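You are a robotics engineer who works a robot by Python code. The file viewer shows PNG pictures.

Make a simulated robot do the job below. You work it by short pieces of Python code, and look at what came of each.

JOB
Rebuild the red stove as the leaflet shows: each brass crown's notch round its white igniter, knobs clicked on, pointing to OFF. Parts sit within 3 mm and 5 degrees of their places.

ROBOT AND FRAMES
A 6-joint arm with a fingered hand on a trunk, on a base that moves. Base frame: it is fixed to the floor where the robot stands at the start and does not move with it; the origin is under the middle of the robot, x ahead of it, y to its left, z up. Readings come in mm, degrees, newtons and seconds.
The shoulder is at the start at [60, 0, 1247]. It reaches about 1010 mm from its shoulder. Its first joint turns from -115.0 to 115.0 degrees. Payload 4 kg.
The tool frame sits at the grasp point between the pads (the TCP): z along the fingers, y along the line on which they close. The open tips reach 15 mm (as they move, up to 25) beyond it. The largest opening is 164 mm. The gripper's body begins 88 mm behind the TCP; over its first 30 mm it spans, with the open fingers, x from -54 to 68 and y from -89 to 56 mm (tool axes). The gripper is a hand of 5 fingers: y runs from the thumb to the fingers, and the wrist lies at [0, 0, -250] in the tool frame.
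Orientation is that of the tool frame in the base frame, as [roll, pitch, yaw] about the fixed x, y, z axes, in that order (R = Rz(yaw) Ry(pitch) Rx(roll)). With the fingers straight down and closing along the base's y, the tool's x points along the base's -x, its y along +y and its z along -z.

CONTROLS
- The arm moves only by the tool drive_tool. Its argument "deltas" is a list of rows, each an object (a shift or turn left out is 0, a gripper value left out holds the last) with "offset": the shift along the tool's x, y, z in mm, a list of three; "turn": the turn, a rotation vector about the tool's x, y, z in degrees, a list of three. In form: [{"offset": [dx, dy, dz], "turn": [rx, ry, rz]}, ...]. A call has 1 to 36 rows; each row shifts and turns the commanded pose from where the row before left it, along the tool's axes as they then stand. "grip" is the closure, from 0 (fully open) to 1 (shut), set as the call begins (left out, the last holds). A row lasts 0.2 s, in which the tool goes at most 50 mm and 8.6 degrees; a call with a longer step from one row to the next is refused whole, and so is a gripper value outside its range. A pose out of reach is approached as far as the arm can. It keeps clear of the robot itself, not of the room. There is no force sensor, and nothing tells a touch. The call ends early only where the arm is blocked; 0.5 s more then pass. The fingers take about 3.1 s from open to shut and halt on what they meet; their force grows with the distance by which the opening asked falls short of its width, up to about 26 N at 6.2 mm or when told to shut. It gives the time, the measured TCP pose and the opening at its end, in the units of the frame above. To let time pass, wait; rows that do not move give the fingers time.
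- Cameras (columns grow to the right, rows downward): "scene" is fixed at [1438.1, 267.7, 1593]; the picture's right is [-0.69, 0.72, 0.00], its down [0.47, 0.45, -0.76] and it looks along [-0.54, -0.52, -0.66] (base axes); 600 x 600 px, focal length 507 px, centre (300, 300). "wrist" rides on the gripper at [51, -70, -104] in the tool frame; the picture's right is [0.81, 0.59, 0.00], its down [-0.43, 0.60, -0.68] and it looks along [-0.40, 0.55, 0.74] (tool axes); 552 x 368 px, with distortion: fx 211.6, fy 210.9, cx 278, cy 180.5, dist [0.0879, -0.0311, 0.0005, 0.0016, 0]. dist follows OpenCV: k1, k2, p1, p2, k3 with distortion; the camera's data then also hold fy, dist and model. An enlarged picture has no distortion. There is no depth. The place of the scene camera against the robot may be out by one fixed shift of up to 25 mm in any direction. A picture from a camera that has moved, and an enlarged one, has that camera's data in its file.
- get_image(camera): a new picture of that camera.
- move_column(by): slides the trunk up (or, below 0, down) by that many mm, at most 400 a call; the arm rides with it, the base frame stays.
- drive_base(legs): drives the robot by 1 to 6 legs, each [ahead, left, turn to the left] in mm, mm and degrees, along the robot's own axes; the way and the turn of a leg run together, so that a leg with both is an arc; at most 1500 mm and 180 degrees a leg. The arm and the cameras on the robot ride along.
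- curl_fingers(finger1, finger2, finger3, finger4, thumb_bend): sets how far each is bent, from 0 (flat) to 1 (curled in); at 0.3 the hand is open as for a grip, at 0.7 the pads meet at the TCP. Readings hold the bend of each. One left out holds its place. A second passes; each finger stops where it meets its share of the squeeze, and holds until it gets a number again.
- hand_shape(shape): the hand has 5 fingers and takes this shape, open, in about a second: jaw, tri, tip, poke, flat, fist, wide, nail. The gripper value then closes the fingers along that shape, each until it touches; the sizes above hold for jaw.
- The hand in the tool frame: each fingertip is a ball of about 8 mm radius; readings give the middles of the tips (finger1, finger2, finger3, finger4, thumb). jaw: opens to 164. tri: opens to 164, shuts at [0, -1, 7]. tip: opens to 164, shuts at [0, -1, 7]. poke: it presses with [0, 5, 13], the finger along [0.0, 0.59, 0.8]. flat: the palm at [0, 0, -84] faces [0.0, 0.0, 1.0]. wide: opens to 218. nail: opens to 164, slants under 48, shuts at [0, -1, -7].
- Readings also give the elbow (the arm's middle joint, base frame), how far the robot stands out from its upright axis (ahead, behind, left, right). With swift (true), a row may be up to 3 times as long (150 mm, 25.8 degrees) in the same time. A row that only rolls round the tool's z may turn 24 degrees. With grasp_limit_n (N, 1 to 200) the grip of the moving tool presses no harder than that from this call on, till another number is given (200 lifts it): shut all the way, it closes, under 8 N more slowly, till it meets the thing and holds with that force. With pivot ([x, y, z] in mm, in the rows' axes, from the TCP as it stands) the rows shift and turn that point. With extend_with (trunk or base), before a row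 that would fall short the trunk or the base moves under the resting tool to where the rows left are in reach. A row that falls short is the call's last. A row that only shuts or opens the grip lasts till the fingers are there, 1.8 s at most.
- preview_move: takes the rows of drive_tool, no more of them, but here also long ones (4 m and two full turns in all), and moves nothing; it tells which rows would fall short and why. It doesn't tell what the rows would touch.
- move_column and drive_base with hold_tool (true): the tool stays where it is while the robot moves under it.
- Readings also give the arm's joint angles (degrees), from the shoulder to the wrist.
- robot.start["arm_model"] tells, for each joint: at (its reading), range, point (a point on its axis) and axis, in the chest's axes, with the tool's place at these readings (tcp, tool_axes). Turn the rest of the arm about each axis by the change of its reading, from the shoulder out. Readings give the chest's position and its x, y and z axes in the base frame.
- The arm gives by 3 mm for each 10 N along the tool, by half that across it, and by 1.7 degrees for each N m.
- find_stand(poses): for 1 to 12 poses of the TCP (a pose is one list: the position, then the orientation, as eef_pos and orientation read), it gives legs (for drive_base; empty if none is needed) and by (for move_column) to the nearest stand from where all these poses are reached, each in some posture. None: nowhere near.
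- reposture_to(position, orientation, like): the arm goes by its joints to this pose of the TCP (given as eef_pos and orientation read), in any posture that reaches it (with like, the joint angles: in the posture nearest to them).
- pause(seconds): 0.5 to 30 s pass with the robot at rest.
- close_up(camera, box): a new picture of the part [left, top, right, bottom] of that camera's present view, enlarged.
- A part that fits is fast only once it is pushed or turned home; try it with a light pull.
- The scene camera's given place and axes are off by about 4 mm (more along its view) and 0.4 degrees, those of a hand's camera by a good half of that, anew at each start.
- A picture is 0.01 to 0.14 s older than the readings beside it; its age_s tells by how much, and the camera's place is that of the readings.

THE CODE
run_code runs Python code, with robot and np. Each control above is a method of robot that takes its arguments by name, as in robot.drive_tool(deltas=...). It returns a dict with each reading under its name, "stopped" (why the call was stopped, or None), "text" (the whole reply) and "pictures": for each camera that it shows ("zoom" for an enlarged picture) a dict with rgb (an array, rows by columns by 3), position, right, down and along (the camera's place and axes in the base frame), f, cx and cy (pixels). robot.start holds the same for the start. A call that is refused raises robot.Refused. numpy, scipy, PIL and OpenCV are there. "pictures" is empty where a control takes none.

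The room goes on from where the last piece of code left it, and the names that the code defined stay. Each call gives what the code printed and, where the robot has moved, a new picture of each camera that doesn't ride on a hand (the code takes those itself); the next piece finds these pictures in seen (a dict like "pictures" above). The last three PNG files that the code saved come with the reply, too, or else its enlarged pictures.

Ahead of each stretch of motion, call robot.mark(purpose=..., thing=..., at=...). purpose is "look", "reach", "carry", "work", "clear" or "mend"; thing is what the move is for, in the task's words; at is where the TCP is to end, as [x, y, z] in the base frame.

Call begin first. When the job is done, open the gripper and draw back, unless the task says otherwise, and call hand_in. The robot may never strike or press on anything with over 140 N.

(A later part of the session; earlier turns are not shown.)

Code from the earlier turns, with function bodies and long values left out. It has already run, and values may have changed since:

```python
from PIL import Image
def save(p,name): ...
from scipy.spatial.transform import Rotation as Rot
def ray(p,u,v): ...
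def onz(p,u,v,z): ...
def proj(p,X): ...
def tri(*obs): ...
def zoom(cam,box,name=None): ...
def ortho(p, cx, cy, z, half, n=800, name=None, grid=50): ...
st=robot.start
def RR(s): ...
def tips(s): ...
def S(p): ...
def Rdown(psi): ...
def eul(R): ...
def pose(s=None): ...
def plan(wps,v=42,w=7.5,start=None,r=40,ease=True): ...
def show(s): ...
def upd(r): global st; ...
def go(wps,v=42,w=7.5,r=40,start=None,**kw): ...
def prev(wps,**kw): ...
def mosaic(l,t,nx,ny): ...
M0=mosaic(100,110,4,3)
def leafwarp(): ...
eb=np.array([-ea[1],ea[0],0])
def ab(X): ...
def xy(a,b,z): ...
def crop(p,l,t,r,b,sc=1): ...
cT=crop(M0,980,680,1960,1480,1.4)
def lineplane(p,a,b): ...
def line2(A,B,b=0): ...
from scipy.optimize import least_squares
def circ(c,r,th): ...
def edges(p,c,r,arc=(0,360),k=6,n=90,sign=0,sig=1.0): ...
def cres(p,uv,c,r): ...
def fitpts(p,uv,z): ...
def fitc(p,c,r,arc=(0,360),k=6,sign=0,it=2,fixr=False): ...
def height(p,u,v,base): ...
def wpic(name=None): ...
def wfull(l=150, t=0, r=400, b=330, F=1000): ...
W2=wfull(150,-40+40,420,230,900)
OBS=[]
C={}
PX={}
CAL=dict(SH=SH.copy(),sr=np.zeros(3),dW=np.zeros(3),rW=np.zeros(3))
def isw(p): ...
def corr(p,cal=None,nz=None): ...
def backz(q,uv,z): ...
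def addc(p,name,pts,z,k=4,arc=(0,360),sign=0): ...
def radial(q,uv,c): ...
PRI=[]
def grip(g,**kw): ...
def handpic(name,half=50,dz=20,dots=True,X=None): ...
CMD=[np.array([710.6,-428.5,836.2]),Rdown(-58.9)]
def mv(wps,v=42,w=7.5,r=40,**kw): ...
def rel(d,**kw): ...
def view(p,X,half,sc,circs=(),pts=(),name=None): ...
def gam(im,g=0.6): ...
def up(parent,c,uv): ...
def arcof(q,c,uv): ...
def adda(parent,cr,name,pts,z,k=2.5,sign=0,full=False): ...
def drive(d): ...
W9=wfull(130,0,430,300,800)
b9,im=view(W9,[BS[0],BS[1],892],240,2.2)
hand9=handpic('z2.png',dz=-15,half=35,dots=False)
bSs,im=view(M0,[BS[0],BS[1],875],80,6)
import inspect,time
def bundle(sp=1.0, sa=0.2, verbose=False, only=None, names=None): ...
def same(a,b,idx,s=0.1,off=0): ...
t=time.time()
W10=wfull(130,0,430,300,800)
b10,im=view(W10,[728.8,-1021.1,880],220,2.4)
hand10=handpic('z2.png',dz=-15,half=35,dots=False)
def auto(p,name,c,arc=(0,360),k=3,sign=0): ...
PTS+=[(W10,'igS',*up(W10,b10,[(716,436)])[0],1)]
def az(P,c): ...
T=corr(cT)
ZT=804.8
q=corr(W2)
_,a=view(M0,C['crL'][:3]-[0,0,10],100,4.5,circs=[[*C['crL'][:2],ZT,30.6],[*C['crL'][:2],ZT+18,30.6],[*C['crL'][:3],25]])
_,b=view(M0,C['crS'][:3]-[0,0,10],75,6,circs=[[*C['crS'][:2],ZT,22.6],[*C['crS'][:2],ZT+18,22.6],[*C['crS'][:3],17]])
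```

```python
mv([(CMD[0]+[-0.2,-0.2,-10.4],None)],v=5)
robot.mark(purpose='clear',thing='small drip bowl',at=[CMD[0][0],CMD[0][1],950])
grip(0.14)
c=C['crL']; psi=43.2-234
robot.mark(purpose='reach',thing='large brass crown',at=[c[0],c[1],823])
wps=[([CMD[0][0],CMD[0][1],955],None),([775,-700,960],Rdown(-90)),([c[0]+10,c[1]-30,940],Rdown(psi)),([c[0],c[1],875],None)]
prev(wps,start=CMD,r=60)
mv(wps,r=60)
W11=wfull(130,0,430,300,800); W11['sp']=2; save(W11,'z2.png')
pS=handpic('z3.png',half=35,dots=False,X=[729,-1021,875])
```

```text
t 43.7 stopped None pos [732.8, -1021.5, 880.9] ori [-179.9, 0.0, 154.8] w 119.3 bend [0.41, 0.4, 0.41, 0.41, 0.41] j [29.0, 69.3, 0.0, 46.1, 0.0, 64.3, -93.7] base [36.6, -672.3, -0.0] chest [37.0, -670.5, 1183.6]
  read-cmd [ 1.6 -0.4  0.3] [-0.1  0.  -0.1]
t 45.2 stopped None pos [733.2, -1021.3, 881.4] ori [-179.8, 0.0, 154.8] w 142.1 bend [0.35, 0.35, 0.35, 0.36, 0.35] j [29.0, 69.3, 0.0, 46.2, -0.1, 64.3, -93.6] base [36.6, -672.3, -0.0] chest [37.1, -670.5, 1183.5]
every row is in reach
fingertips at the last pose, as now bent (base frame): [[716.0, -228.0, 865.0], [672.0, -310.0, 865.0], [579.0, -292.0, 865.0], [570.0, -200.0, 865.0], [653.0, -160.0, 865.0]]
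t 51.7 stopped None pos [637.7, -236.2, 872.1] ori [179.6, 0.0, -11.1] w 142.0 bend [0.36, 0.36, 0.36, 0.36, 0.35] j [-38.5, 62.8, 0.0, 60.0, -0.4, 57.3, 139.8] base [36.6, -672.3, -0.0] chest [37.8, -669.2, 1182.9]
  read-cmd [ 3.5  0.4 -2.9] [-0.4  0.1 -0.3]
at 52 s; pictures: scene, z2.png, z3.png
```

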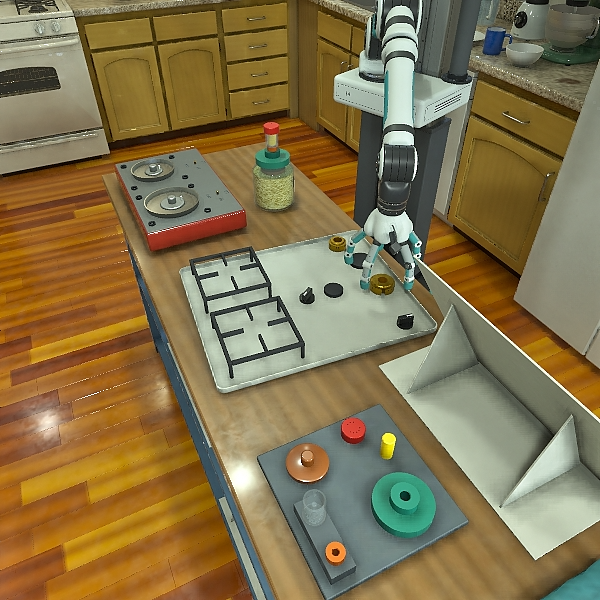

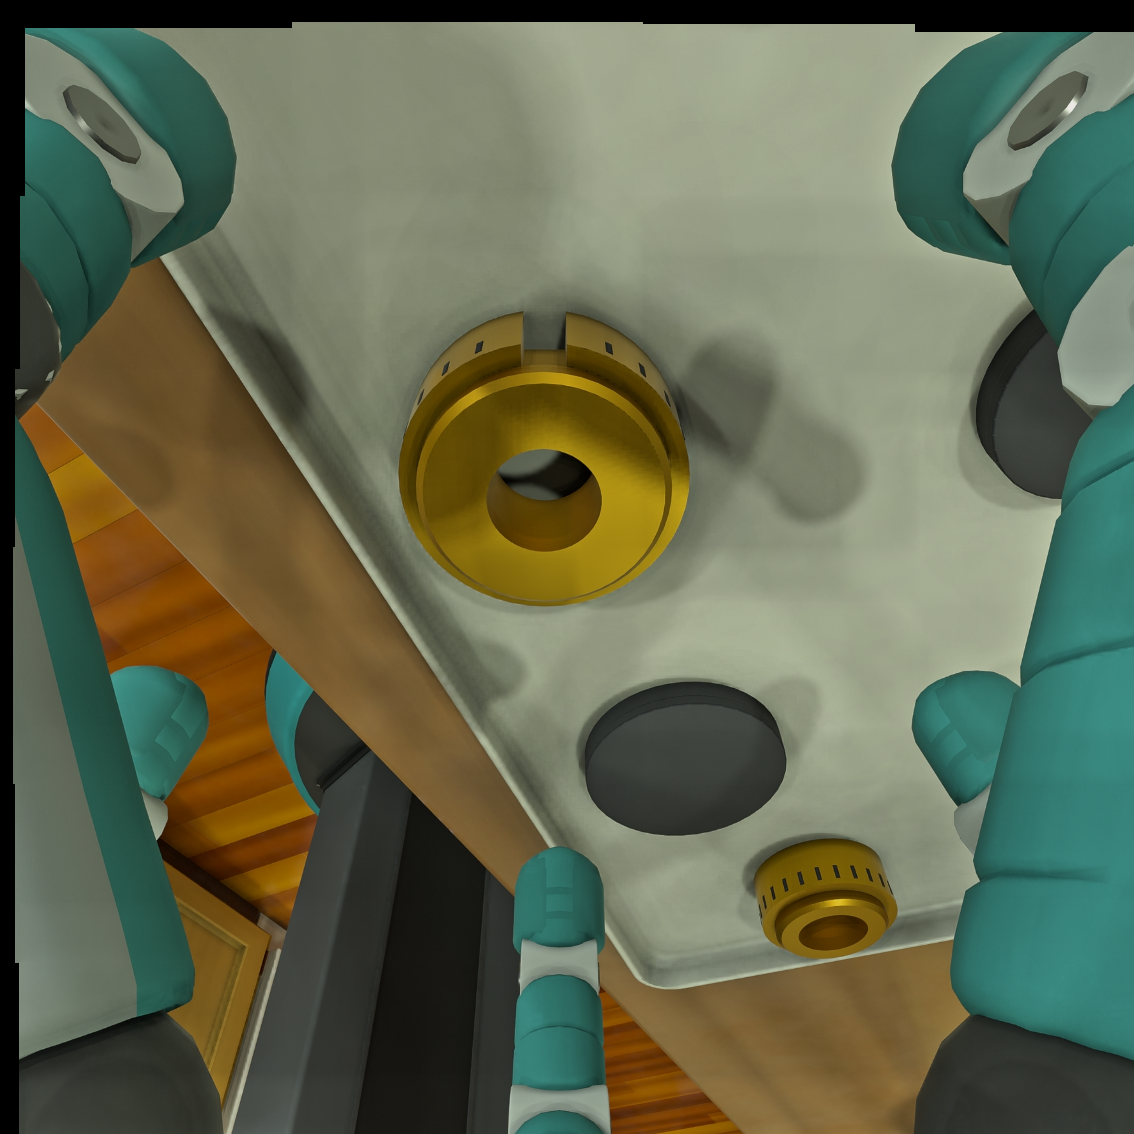

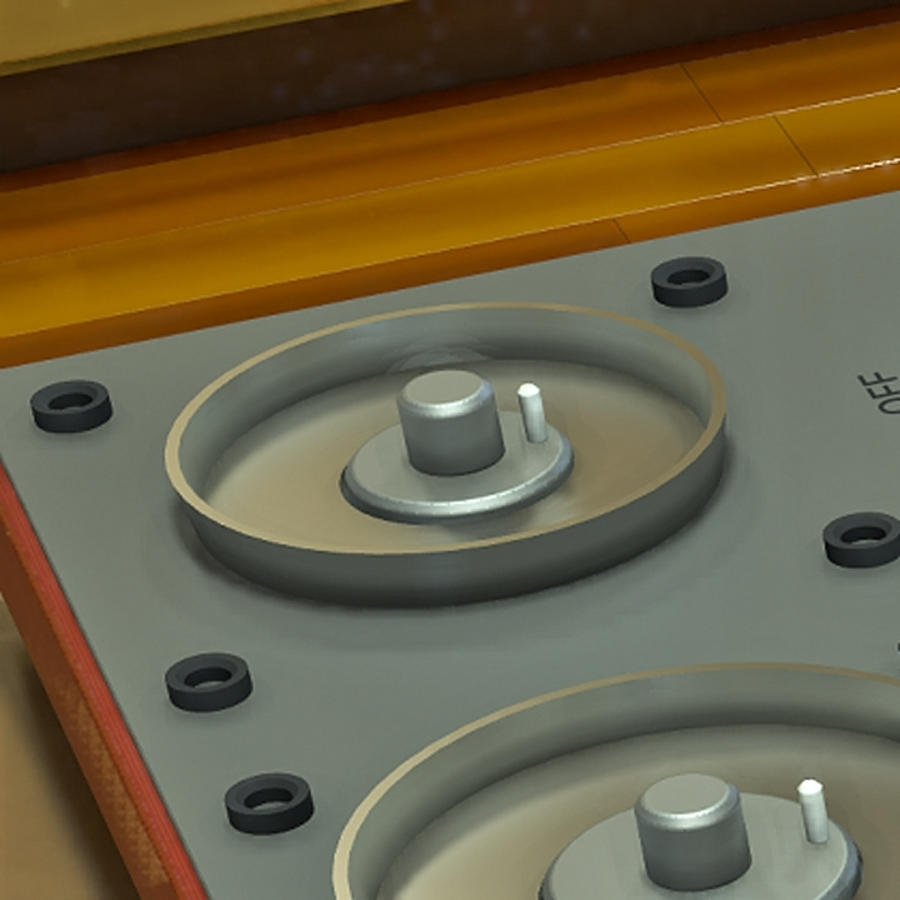

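```python
adda(W11,None,'crL',[(487,500),(544,449),(602,500),(544,551)],827.4,k=2,full=True)
adda(W11,None,'crS',[(798,936),(835,915),(868,929),(831,950)],827.4,k=2,full=True)
adda(W11,None,'capL',[(587,775),(620,820),(675,835),(745,818),(786,765)],813.4,k=2)
t=time.time();bundle();print(time.time()-t)
q=corr(W11)
for uv in [(523,312),(566,312)]: print('L bottom',az(onz(q,*uv,ZT),C['crL']))
def tcp(w):
    nz=w['nz']; p=np.array(w['st']['eef_pos']); c=w['position']; Rn=Rot.from_rotvec(nz[3:],degrees=True).as_matrix()
    return c+nz[:3]+Rn@(p-c), Rn@RR(w['st'])
print(tcp(W11)[0],CMD[0])
```

```text
crL [ 637.4 -235.1  827.4] 11.79 90 0.02
crS [ 581.  -423.4  827.4] 11.81 90 0.02
capL [ 591.6 -334.9  813.4] 30.24 90 0.06
{'SH': array([  9.92,  -0.8 , -15.85]), 'sr': array([-0.  ,  0.23,  0.37]), 'dW': array([-0.33,  1.07,  4.28]), 'rW': array([ 0.18,  0.1 , -0.1 ])}
nz [-0.    0.06 -0.03  0.02  0.01  0.02]
nz [ 0.01  0.18 -0.04  0.05  0.01  0.07]
nz [ 0.05 -0.03  0.05  0.   -0.03 -0.02]
holeA [ 710.09 -431.44  807.12   33.87]
holeB [ 810.46 -224.04  807.3    26.97]
crL [ 635.78 -235.93  827.36   11.66]
crS [ 580.28 -421.64  827.31   11.63]
capL [ 590.52 -334.6   813.31   29.95]
capS [ 726.27 -309.59  813.26   22.96]
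rimA [ 710.28 -431.43  819.58   73.85]
holeA_b [ 709.25 -430.45  807.1    33.81]
postL [ 804.35 -824.01  888.65   10.94]
discL [ 804.33 -824.14  871.32   32.55]
discLb [ 804.34 -824.14  866.22   32.57]
hA6 [ 801.92 -826.5   923.42   33.97]
rA6 [ 802.08 -827.96  934.58   73.78]
hA7 [ 803.25 -823.1   879.4    33.91]
rimB [ 810.37 -223.98  819.47   63.91]
postS [  730.8  -1021.32   888.61    11.04]
discS [  730.78 -1021.29   871.42    25.96]
discSb [  730.77 -1021.29   866.35    25.96]
hB9 [  723.81 -1016.49   903.1     26.96]
hB10 [  730.97 -1021.07   879.41    26.98]
k2 [ 797.83 -334.18  828.35]
k1 [ 694.64 -119.26  827.28]
lb [840.77 -91.54 801.88]
igL [ 779.96 -814.95  886.74]
igS [  712.87 -1014.73   886.41]
8.083873987197876
L bottom (np.float64(50.9), np.float64(30.0))
L bottom (np.float64(34.5), np.float64(30.0))
[ 636.6 -236.5  871. ] [ 634.2 -236.6  875. ]
at 52 s; pictures: none, as the robot has not moved
```

```python
CMD[0]=np.array([636.8,-236.4,871.7]); CMD[1]=Rot.from_rotvec([-0.25,0.05,-0.2],degrees=True).as_matrix()@CMD[1]
c=C['crL']; psi=42.8-234
mv([([c[0],c[1],850],Rdown(psi)),([c[0],c[1],822],None)],v=9,grip=0.52); print(st['fingertips'])
grip(1,grasp_limit_n=12); print(st['fingertips'])
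W12=wfull(170,40,390,260,1000); W12['sp']=2; save(W12,'z1.png')
hand12=handpic('z2.png',half=45,dots=False);
```

```text
t 53.6 stopped None pos [634.6, -233.6, 827.1] ori [-179.8, 0.4, -10.9] w 72.9 bend [0.58, 0.59, 0.58, 0.51, 0.51] j [-38.4, 67.5, 0.0, 58.1, 0.9, 54.5, 139.0] base [36.4, -672.3, -0.0] chest [35.1, -668.1, 1184.0]
  read-cmd [-1.2  2.3  5.1] [0.3 0.4 0.3]
[[32.7, -10.4, 4.5], [20.4, 26.8, 2.6], [-20.9, 27.7, 3.3], [-44.2, -13.2, 5.7], [-0.2, -42.9, 4.7]]
t 55.2 stopped None pos [637.6, -235.7, 828.1] ori [-179.8, 0.3, -11.0] w 59.9 bend [0.59, 0.6, 0.56, 0.49, 0.55] j [-38.3, 67.5, 0.0, 57.9, 0.7, 54.4, 139.0] base [36.6, -672.3, -0.0] chest [36.3, -666.7, 1183.6]
[[29.1, -9.0, 6.8], [17.4, 22.6, 6.6], [-21.9, 29.7, 7.4], [-49.4, -16.2, 5.1], [-0.2, -39.6, 7.5]]
at 55 s; pictures: scene, z1.png, z2.png
```

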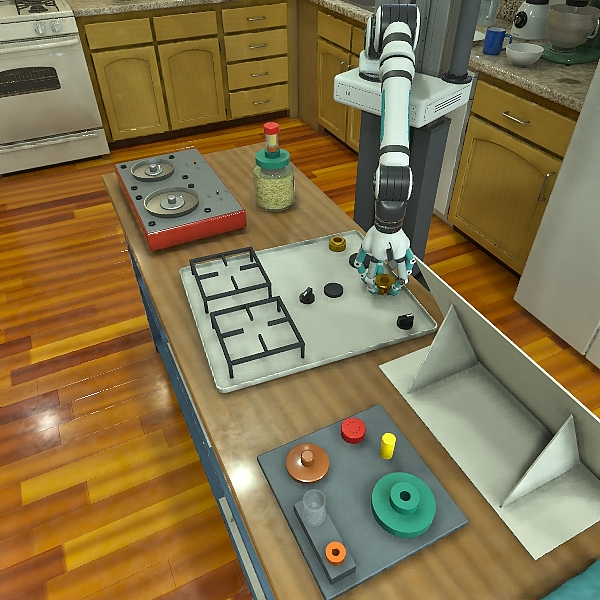

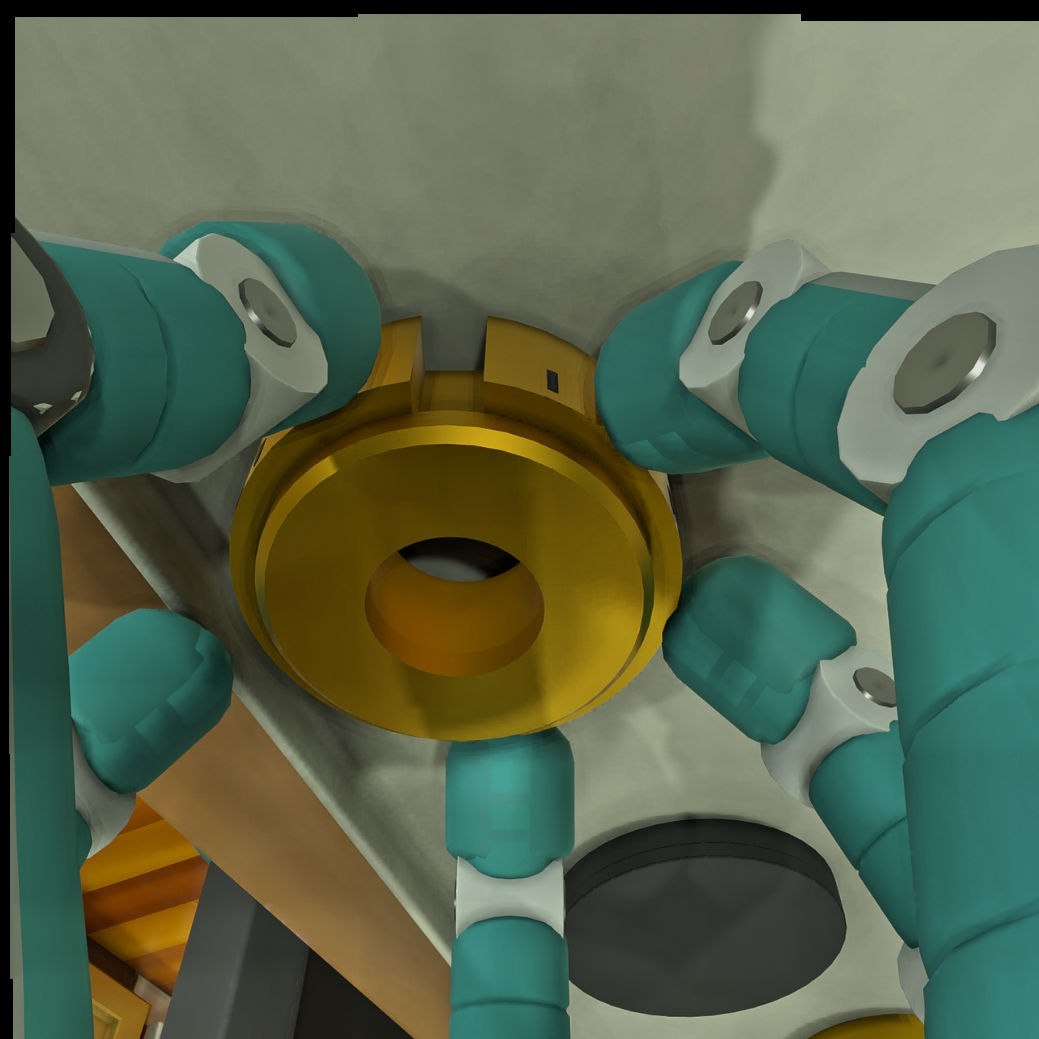

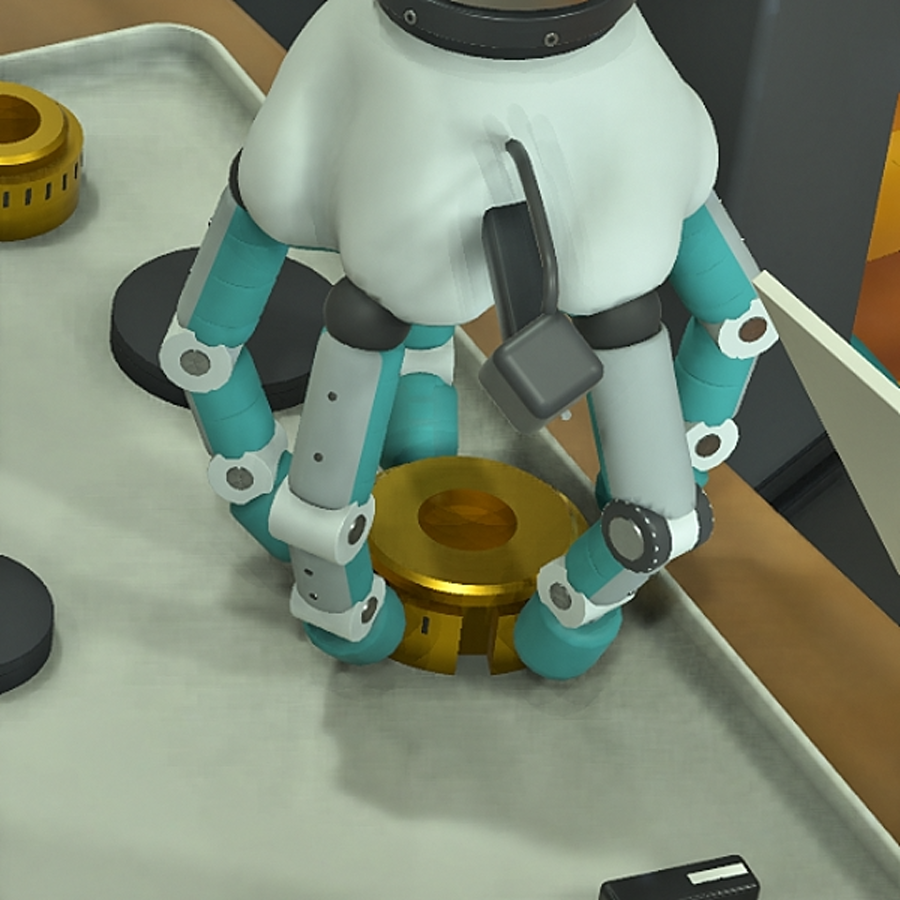

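```python
robot.mark(purpose='mend',thing='large brass crown',at=[636,-236,830])
rel([0,0,8],v=4); print(st['fingertips'])
W13=wfull(170,40,390,260,1000); W13['sp']=2; save(W13,'z1.png')
hand13=handpic('z2.png',half=35,dz=0,dots=True);
```

```text
t 56.3 stopped None pos [634.3, -235.3, 829.9] ori [179.9, 0.0, -11.0] w 58.5 bend [0.62, 0.63, 0.57, 0.51, 0.55] j [-38.6, 66.6, 0.0, 59.3, 0.1, 53.9, 139.7] base [36.5, -672.2, -0.0] chest [37.4, -667.8, 1183.1]
  read-cmd [-1.5  0.6 -0.1] [-0.1  0.   0.2]
[[22.4, -9.2, 6.1], [13.0, 20.2, 4.8], [-23.4, 27.3, 6.0], [-45.3, -15.0, 5.9], [-0.3, -38.5, 5.7]]
at 56 s; pictures: scene, z1.png, z2.png
```

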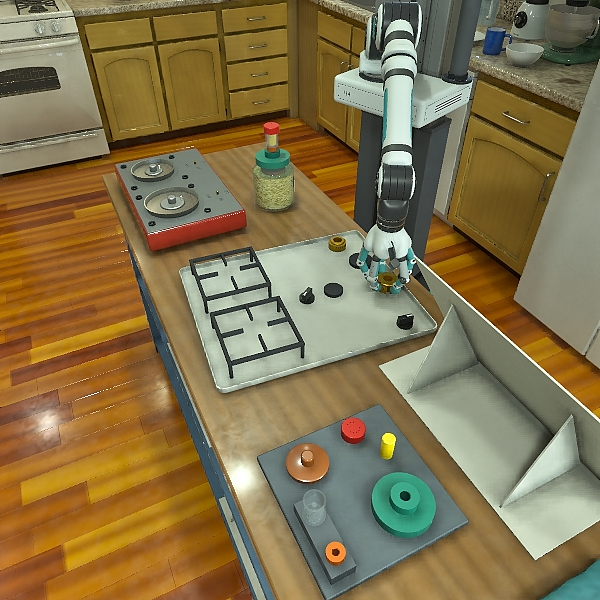

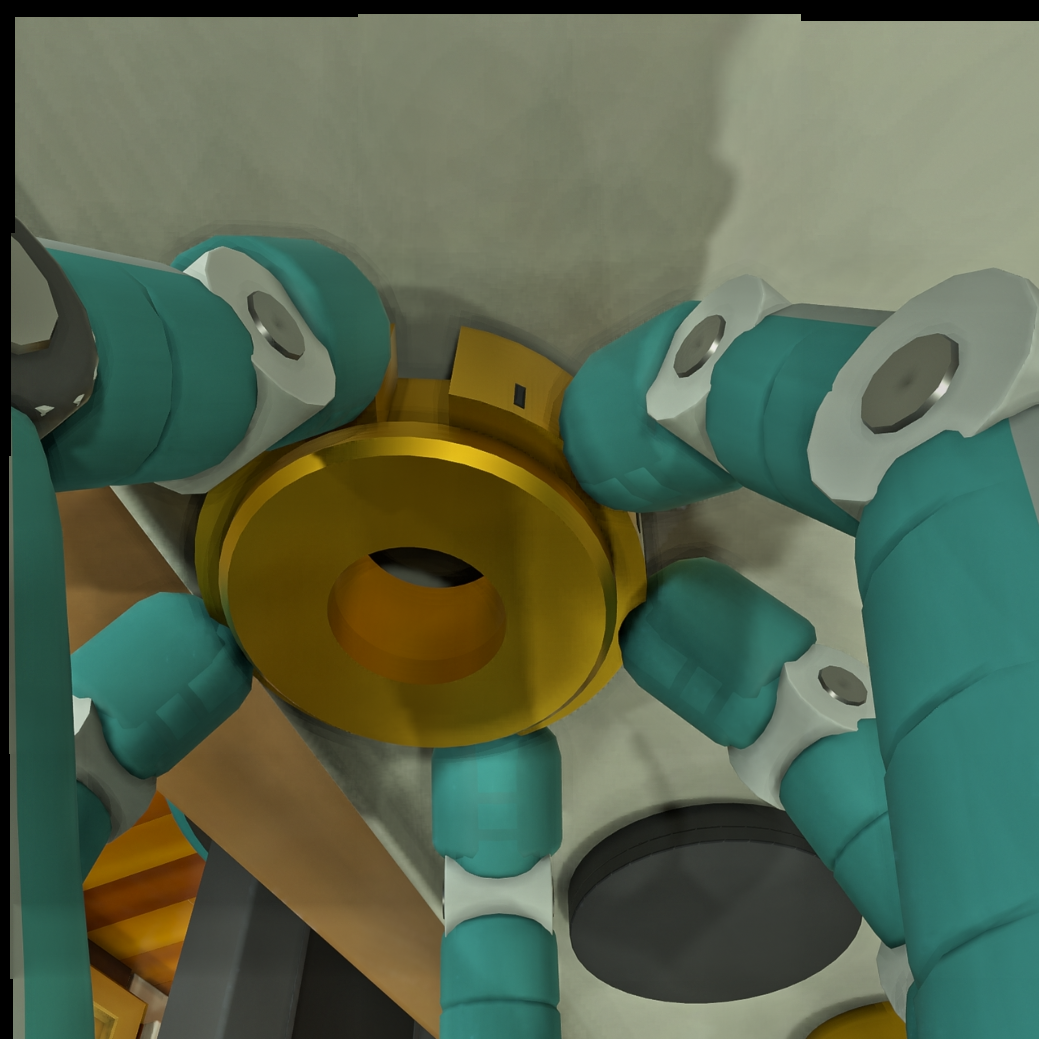

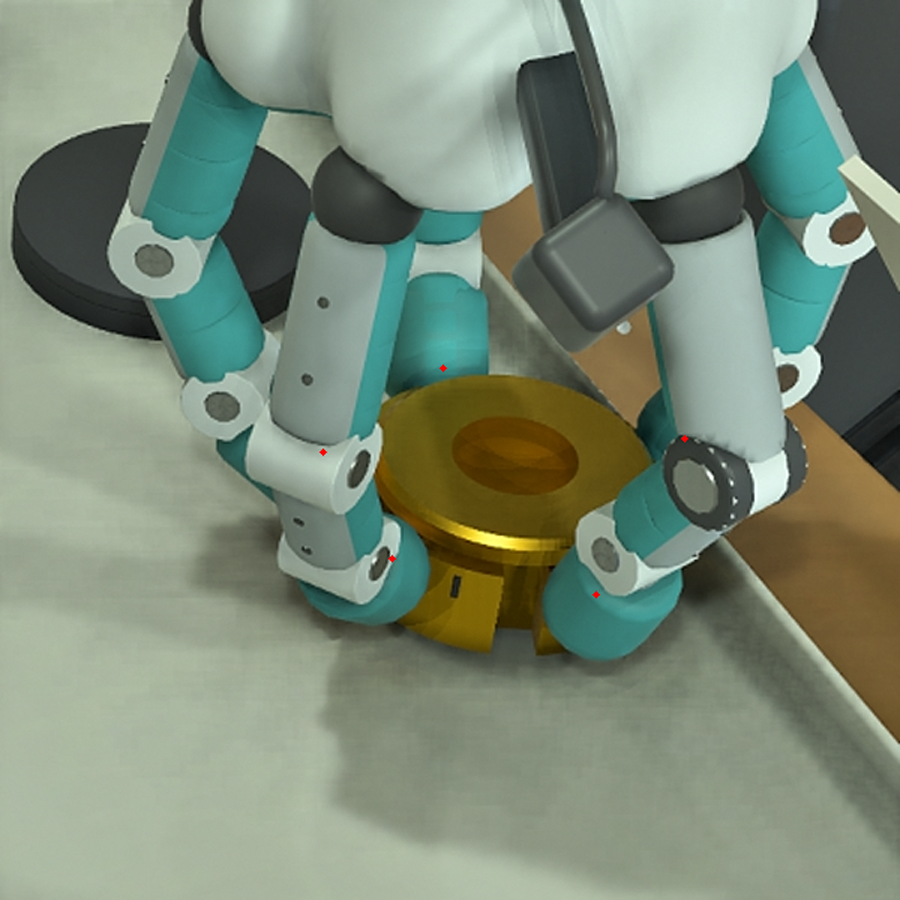

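```python
grip(0.42); print(st['fingertips'])
W14=wfull(170,40,390,260,1000); W14['sp']=2; save(W14,'z1.png')
hand14=handpic('z2.png',half=35,dz=0,dots=True);
```

```text
t 58.2 stopped None pos [638.0, -237.9, 830.6] ori [179.9, -0.4, -11.0] w 96.9 bend [0.47, 0.47, 0.47, 0.43, 0.47] j [-38.6, 66.5, 0.0, 59.4, -0.4, 53.8, 139.9] base [36.6, -672.3, -0.0] chest [36.8, -667.7, 1183.2]
[[51.3, -17.2, 5.9], [32.2, 44.8, 5.7], [-32.8, 44.7, 6.8], [-60.9, -19.6, 6.4], [-0.2, -56.2, 6.5]]
at 58 s; pictures: scene, z1.png, z2.png
```

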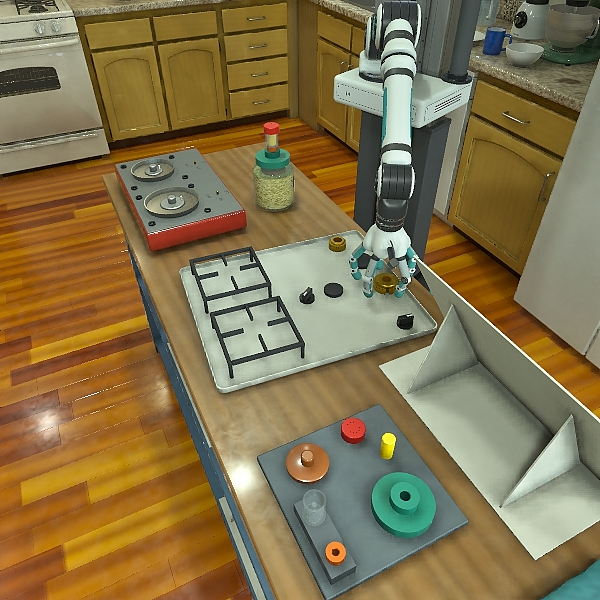

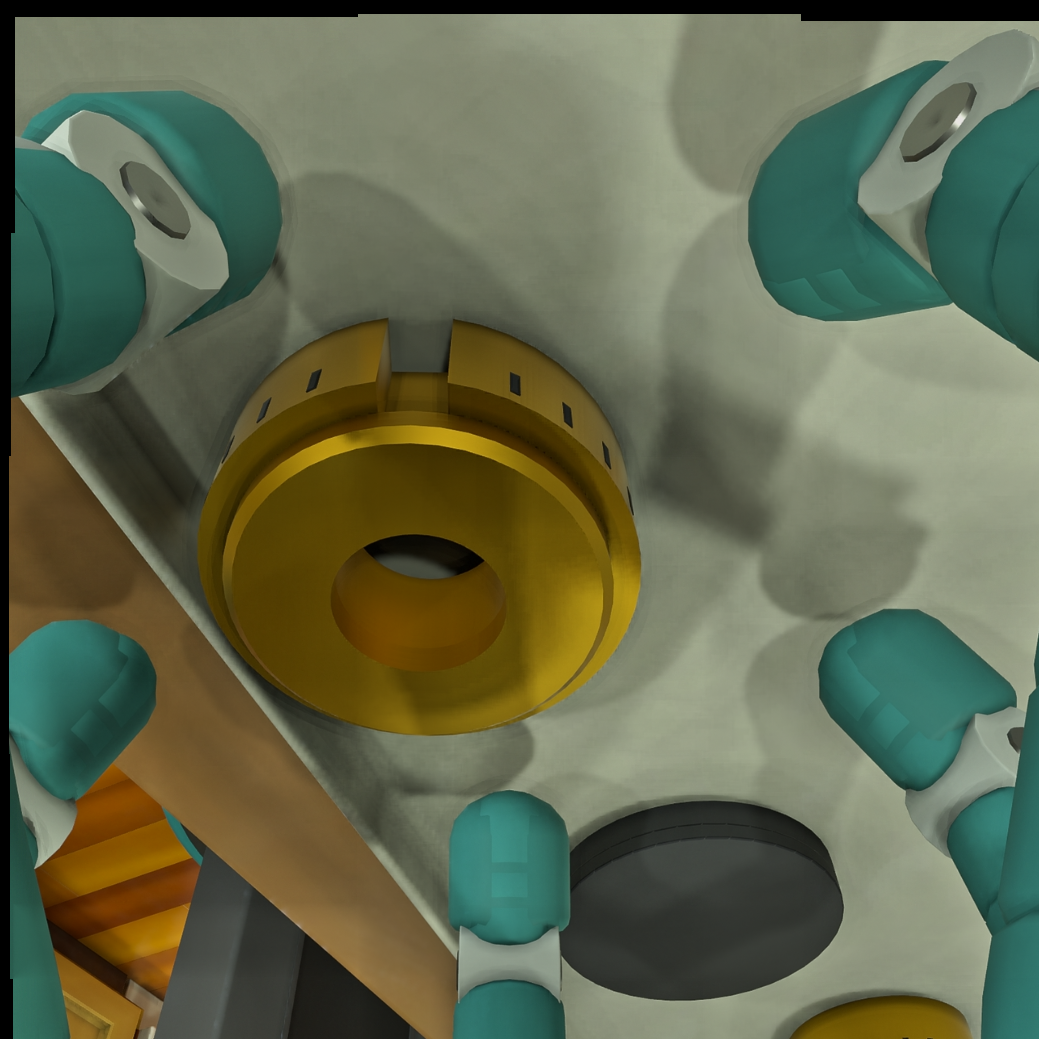

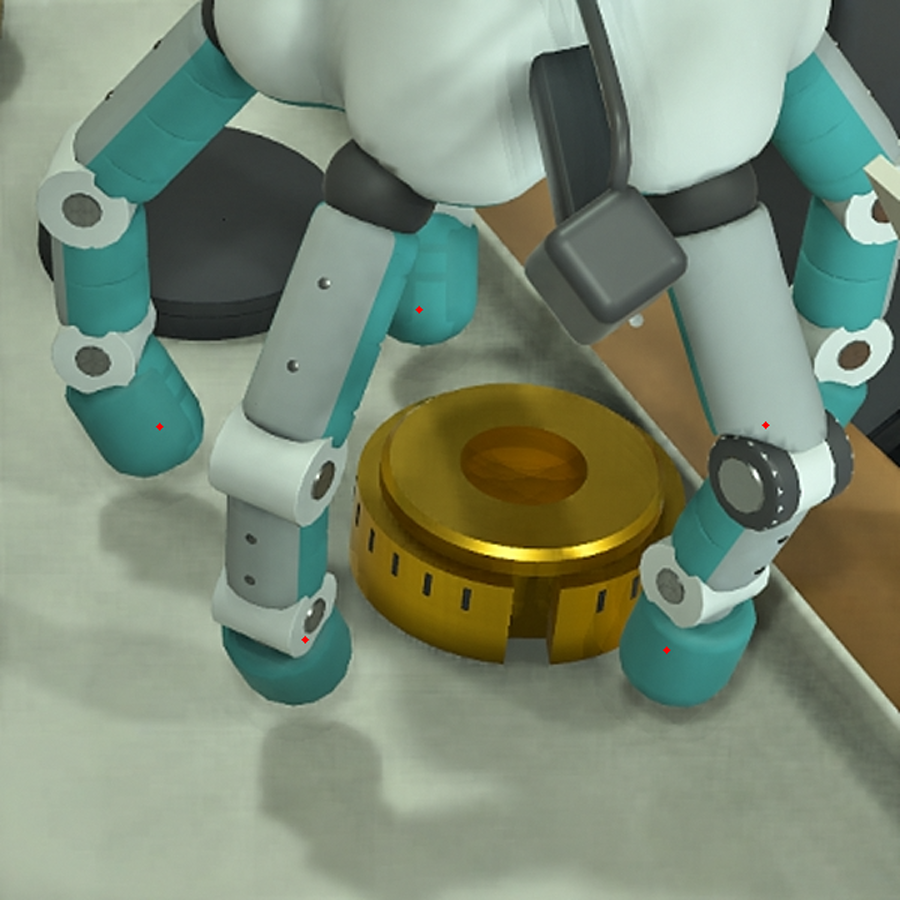

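```python
adda(W14,None,'crL2',[(331,600),(418,534),(507,600),(418,671)],827.4,k=2,full=True)
adda(hand14,None,'crL2',np.array([(461,463),(524,426),(588,467),(524,505)])/1.5,827.4,k=2,full=True)
q=corr(W14); auto(W14,'capL',C['capL'],arc=(160,290),k=12)
same('crL2','crL',[2,3],0.2); bundle(only=[W14]); print(tcp(W14)[0],CMD[0])
q=corr(W14)
for uv in [(388,319),(453,320)]: print('L bottom',az(onz(q,*uv,ZT),C['crL2']))
def line3(A,B,b):
    (n1,o1),(n2,o2)=A,B
    X=np.linalg.solve(np.array([n1,n2,eb]),[n1@o1,n2@o2,b]); d=np.cross(n1,n2); return X,d/np.linalg.norm(d)*100
print('rim outer',line3(lineplane(corr(W11),(160,259),(545,845)),lineplane(corr(cT),(830,92),(1372,708)),-10))
for z in (812,816,820): print(z,onz(corr(W11),160,259,z),onz(corr(W11),545,845,z),onz(corr(cT),830,92,z),onz(corr(cT),1372,708,z))
ortho(corr(W11),620,-300,815,170,900,'z1.png',20);
ortho(corr(M0),620,-300,815,170,900,'z2.png',20);
```

```text
crL2 [ 629.6 -229.2  827.4] 11.65 90 0.04
crL2 [ 626.6 -230.4  827.4] 11.68 90 0.03
capL [ 593.3 -333.6  813.3] 29.95 90 0.01
  capL s 0.15;  capL w 0.1;  capL w 0.12;  crL2 w 0.15;  crL2 s 0.18;  capL w 0.11;
nz [-2.92 -1.28  0.14  0.07  0.    0.03]
capL [ 590.52 -334.6   813.34   29.94]
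crL2 [ 626.64 -230.42  827.38   11.66]
[ 635.1 -239.1  830.7] [ 635.8 -235.9  830. ]
L bottom (np.float64(50.0), np.float64(29.9))
L bottom (np.float64(33.9), np.float64(29.9))
rim outer (array([ 598.5, -220.2,  831.2]), array([-47.5, -87.6,  -8.1]))
812 [ 618.4 -157.   812. ] [ 534.6 -328.5  812. ] [ 496.9 -404.6  812. ] [ 631.8 -113.8  812. ]
816 [ 620.4 -157.6  816. ] [ 538.7 -324.8  816. ] [ 501.9 -401.1  816. ] [ 636.1 -111.8  816. ]
820 [ 622.4 -158.2  820. ] [ 542.8 -321.1  820. ] [ 506.8 -397.6  820. ] [ 640.4 -109.8  820. ]
at 58 s; pictures: z1.png, z2.png
```

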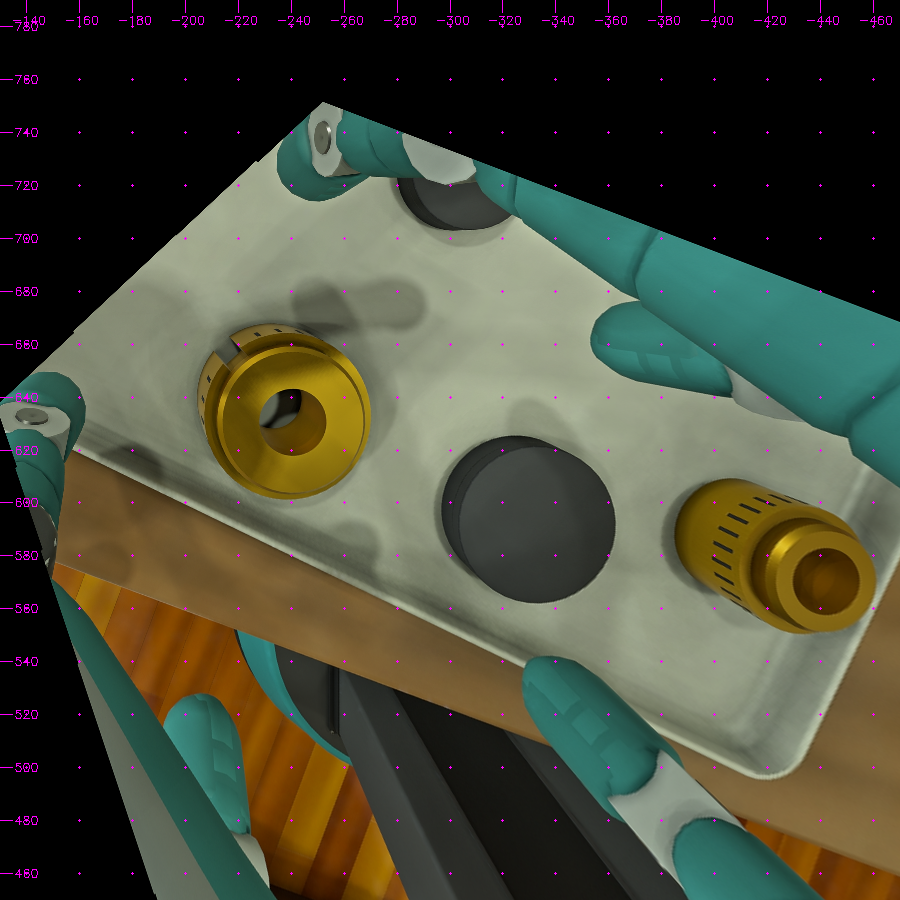

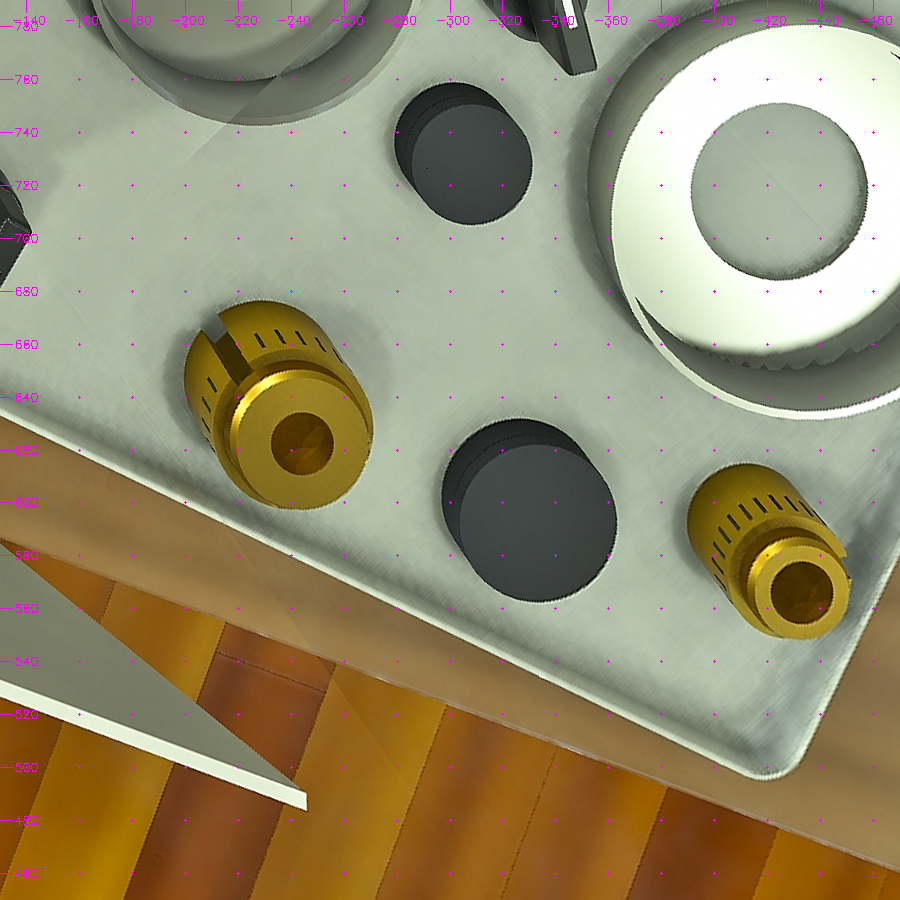

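```python
c=C['crL2']; psi=42-234
mv([(CMD[0]+[0,0,14],None),([c[0],c[1]+1,850],Rdown(psi))],v=14)
upd(robot.hand_shape(shape='tri')); print(st['fingertips'])
mv([([c[0],c[1]+1,836],None)],v=2.2,grip=0.5); print(st['fingertips'])
W15=wfull(170,40,390,260,1000); W15['sp']=2; save(W15,'z1.png')
hand15=handpic('z2.png',half=60,dz=0,dots=True);
auto(W15,'crL2',C['crL2'],k=25); bundle(only=[W15]); print(tcp(W15)[0],CMD[0])
```

```text
t 59.2 stopped None pos [628.9, -229.9, 848.9] ori [-180.0, -0.1, -11.8] w 95.2 bend [0.47, 0.47, 0.47, 0.46, 0.47] j [-39.4, 64.1, 0.0, 60.9, -0.1, 54.8, 141.4] base [36.6, -672.3, -0.0] chest [36.6, -667.6, 1183.2]
  read-cmd [ 2.3 -0.5 -1.1] [-0.  -0.1  0.2]
t 60.1 stopped None pos [628.9, -229.9, 848.5] ori [-180.0, -0.1, -11.8] w 158.4 bend [0.11, 0.31, 0.31, 0.1, 0.32] j [-39.4, 64.2, 0.0, 60.8, 0.0, 54.8, 141.3] base [36.6, -672.3, -0.0] chest [36.8, -667.7, 1183.2]
[[106.7, -34.7, -6.2], [52.8, 70.8, 6.7], [-52.3, 71.5, 6.9], [-108.0, -35.4, -7.5], [-0.3, -88.4, 6.6]]
t 63.6 stopped None pos [627.9, -231.0, 837.3] ori [-180.0, -0.1, -11.8] w 82.7 bend [0.0, 0.5, 0.5, 0.0, 0.5] j [-39.4, 65.4, 0.0, 60.5, 0.0, 53.9, 141.3] base [36.6, -672.3, -0.0] chest [36.8, -667.6, 1183.2]
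  read-cmd [ 1.3 -1.6  1.3] [-0.  -0.1  0.2]
[[113.2, -37.5, -11.1], [28.6, 39.5, 5.7], [-29.0, 39.7, 6.9], [-113.2, -36.7, -10.9], [1.0, -49.4, 6.6]]
crL2 [ 628.9 -229.4  827.4] 11.66 83 0.26
  crL2 w 0.17;  crL2 s 0.17;  crL2 w 0.18;
nz [-2.36 -1.16 -0.24  0.01  0.02 -0.01]
crL2 [ 626.64 -230.42  827.39   11.67]
[ 625.5 -232.1  837.1] [ 626.6 -229.4  836. ]
at 64 s; pictures: scene, z1.png, z2.png
```

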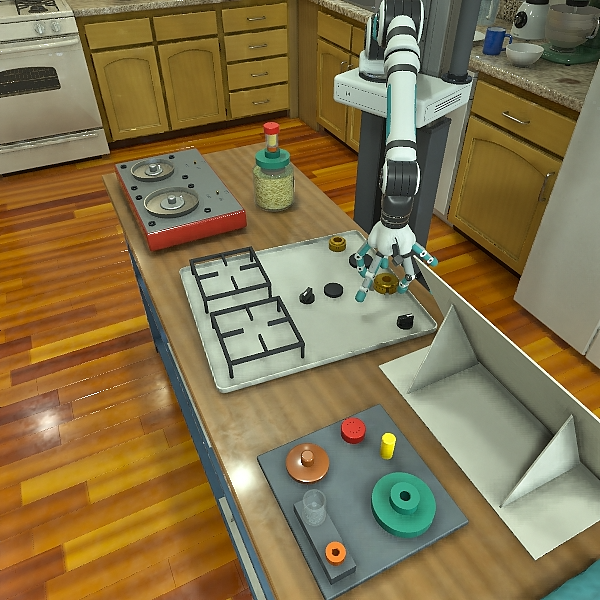

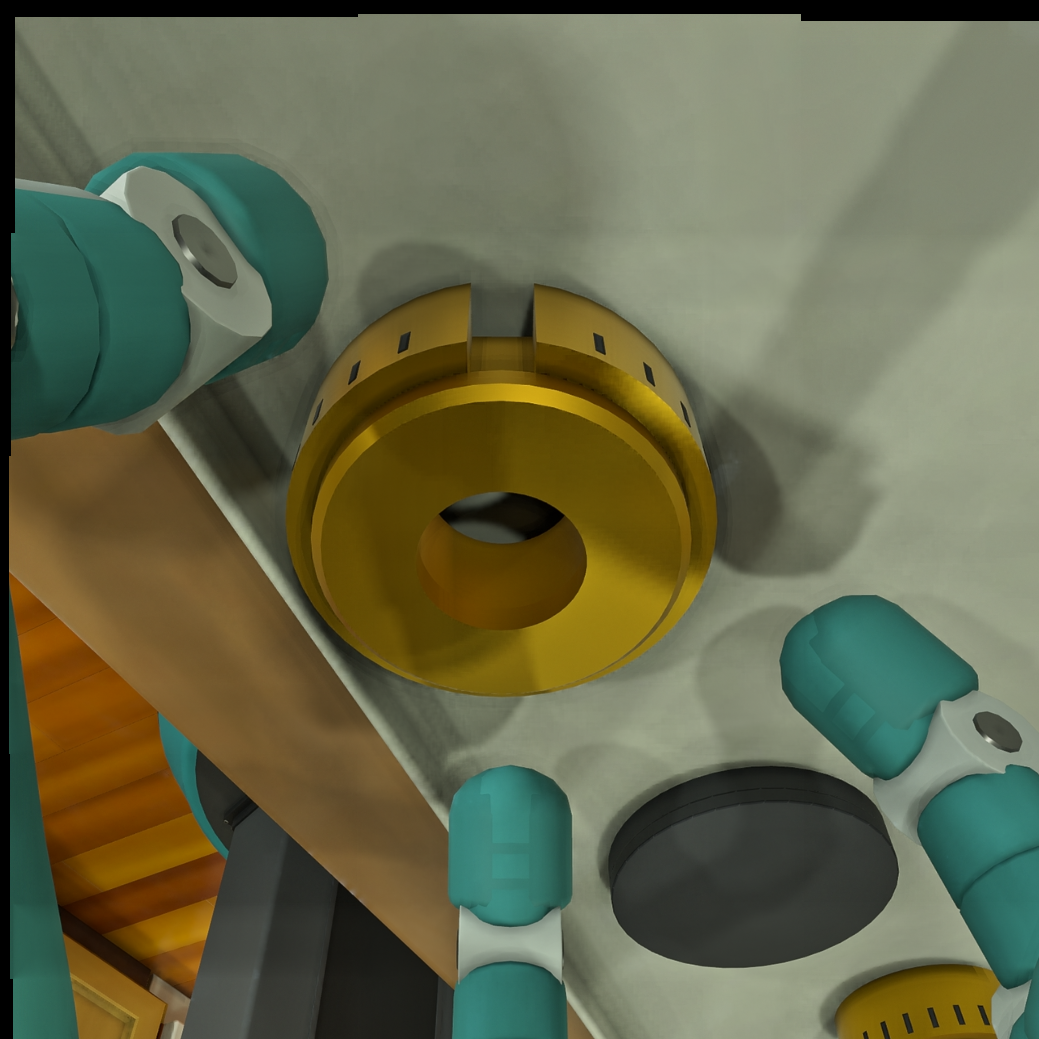

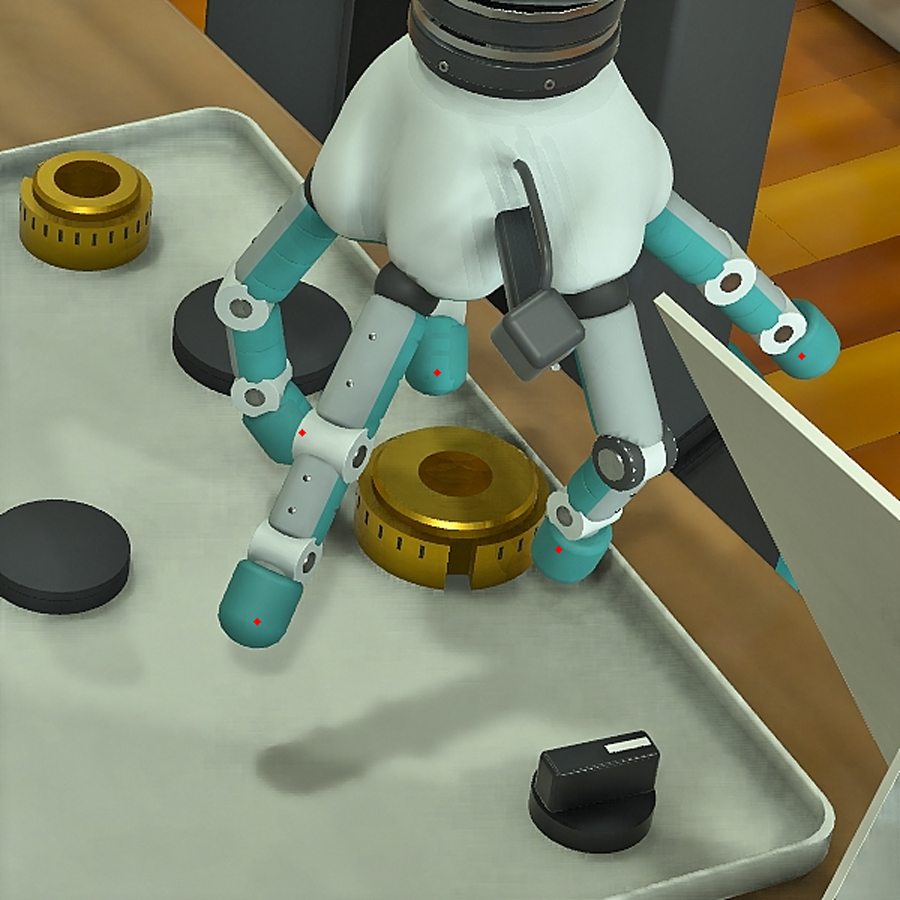

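```python
CMD[0]=CMD[0]+[-1.1,-2.2,0.5]
mv([([626.6,-230.6,822.5],None)],v=7); print(st['fingertips'])
grip(1,grasp_limit_n=12); print(st['fingertips'])
W16=wfull(170,40,390,260,1000); W16['sp']=2; save(W16,'z1.png')
hand16=handpic('z2.png',half=35,dz=0,dots=True);
```

```text
t 64.7 stopped None pos [628.6, -229.9, 823.2] ori [-180.0, -0.1, -11.8] w 82.7 bend [0.0, 0.5, 0.5, 0.0, 0.5] j [-39.4, 67.1, 0.0, 59.4, 0.0, 53.3, 141.3] base [36.6, -672.3, -0.0] chest [36.9, -667.6, 1183.2]
  read-cmd [2.  0.7 0.7] [-0.  -0.1  0.2]
[[113.2, -37.5, -11.1], [28.6, 39.5, 5.7], [-29.0, 39.7, 6.9], [-113.2, -36.7, -10.9], [1.0, -49.4, 6.6]]
t 66.4 stopped None pos [628.1, -229.7, 822.4] ori [-180.0, -0.1, -11.8] w 57.9 bend [0.0, 0.57, 0.56, 0.0, 0.56] j [-39.3, 67.2, 0.0, 59.3, 0.0, 53.3, 141.3] base [36.6, -672.3, -0.0] chest [36.8, -667.6, 1183.2]
[[111.7, -35.9, -10.0], [20.5, 27.3, 5.0], [-22.2, 29.2, 5.6], [-112.8, -36.4, -9.7], [0.4, -35.0, 6.1]]
at 66 s; pictures: scene, z1.png, z2.png
```

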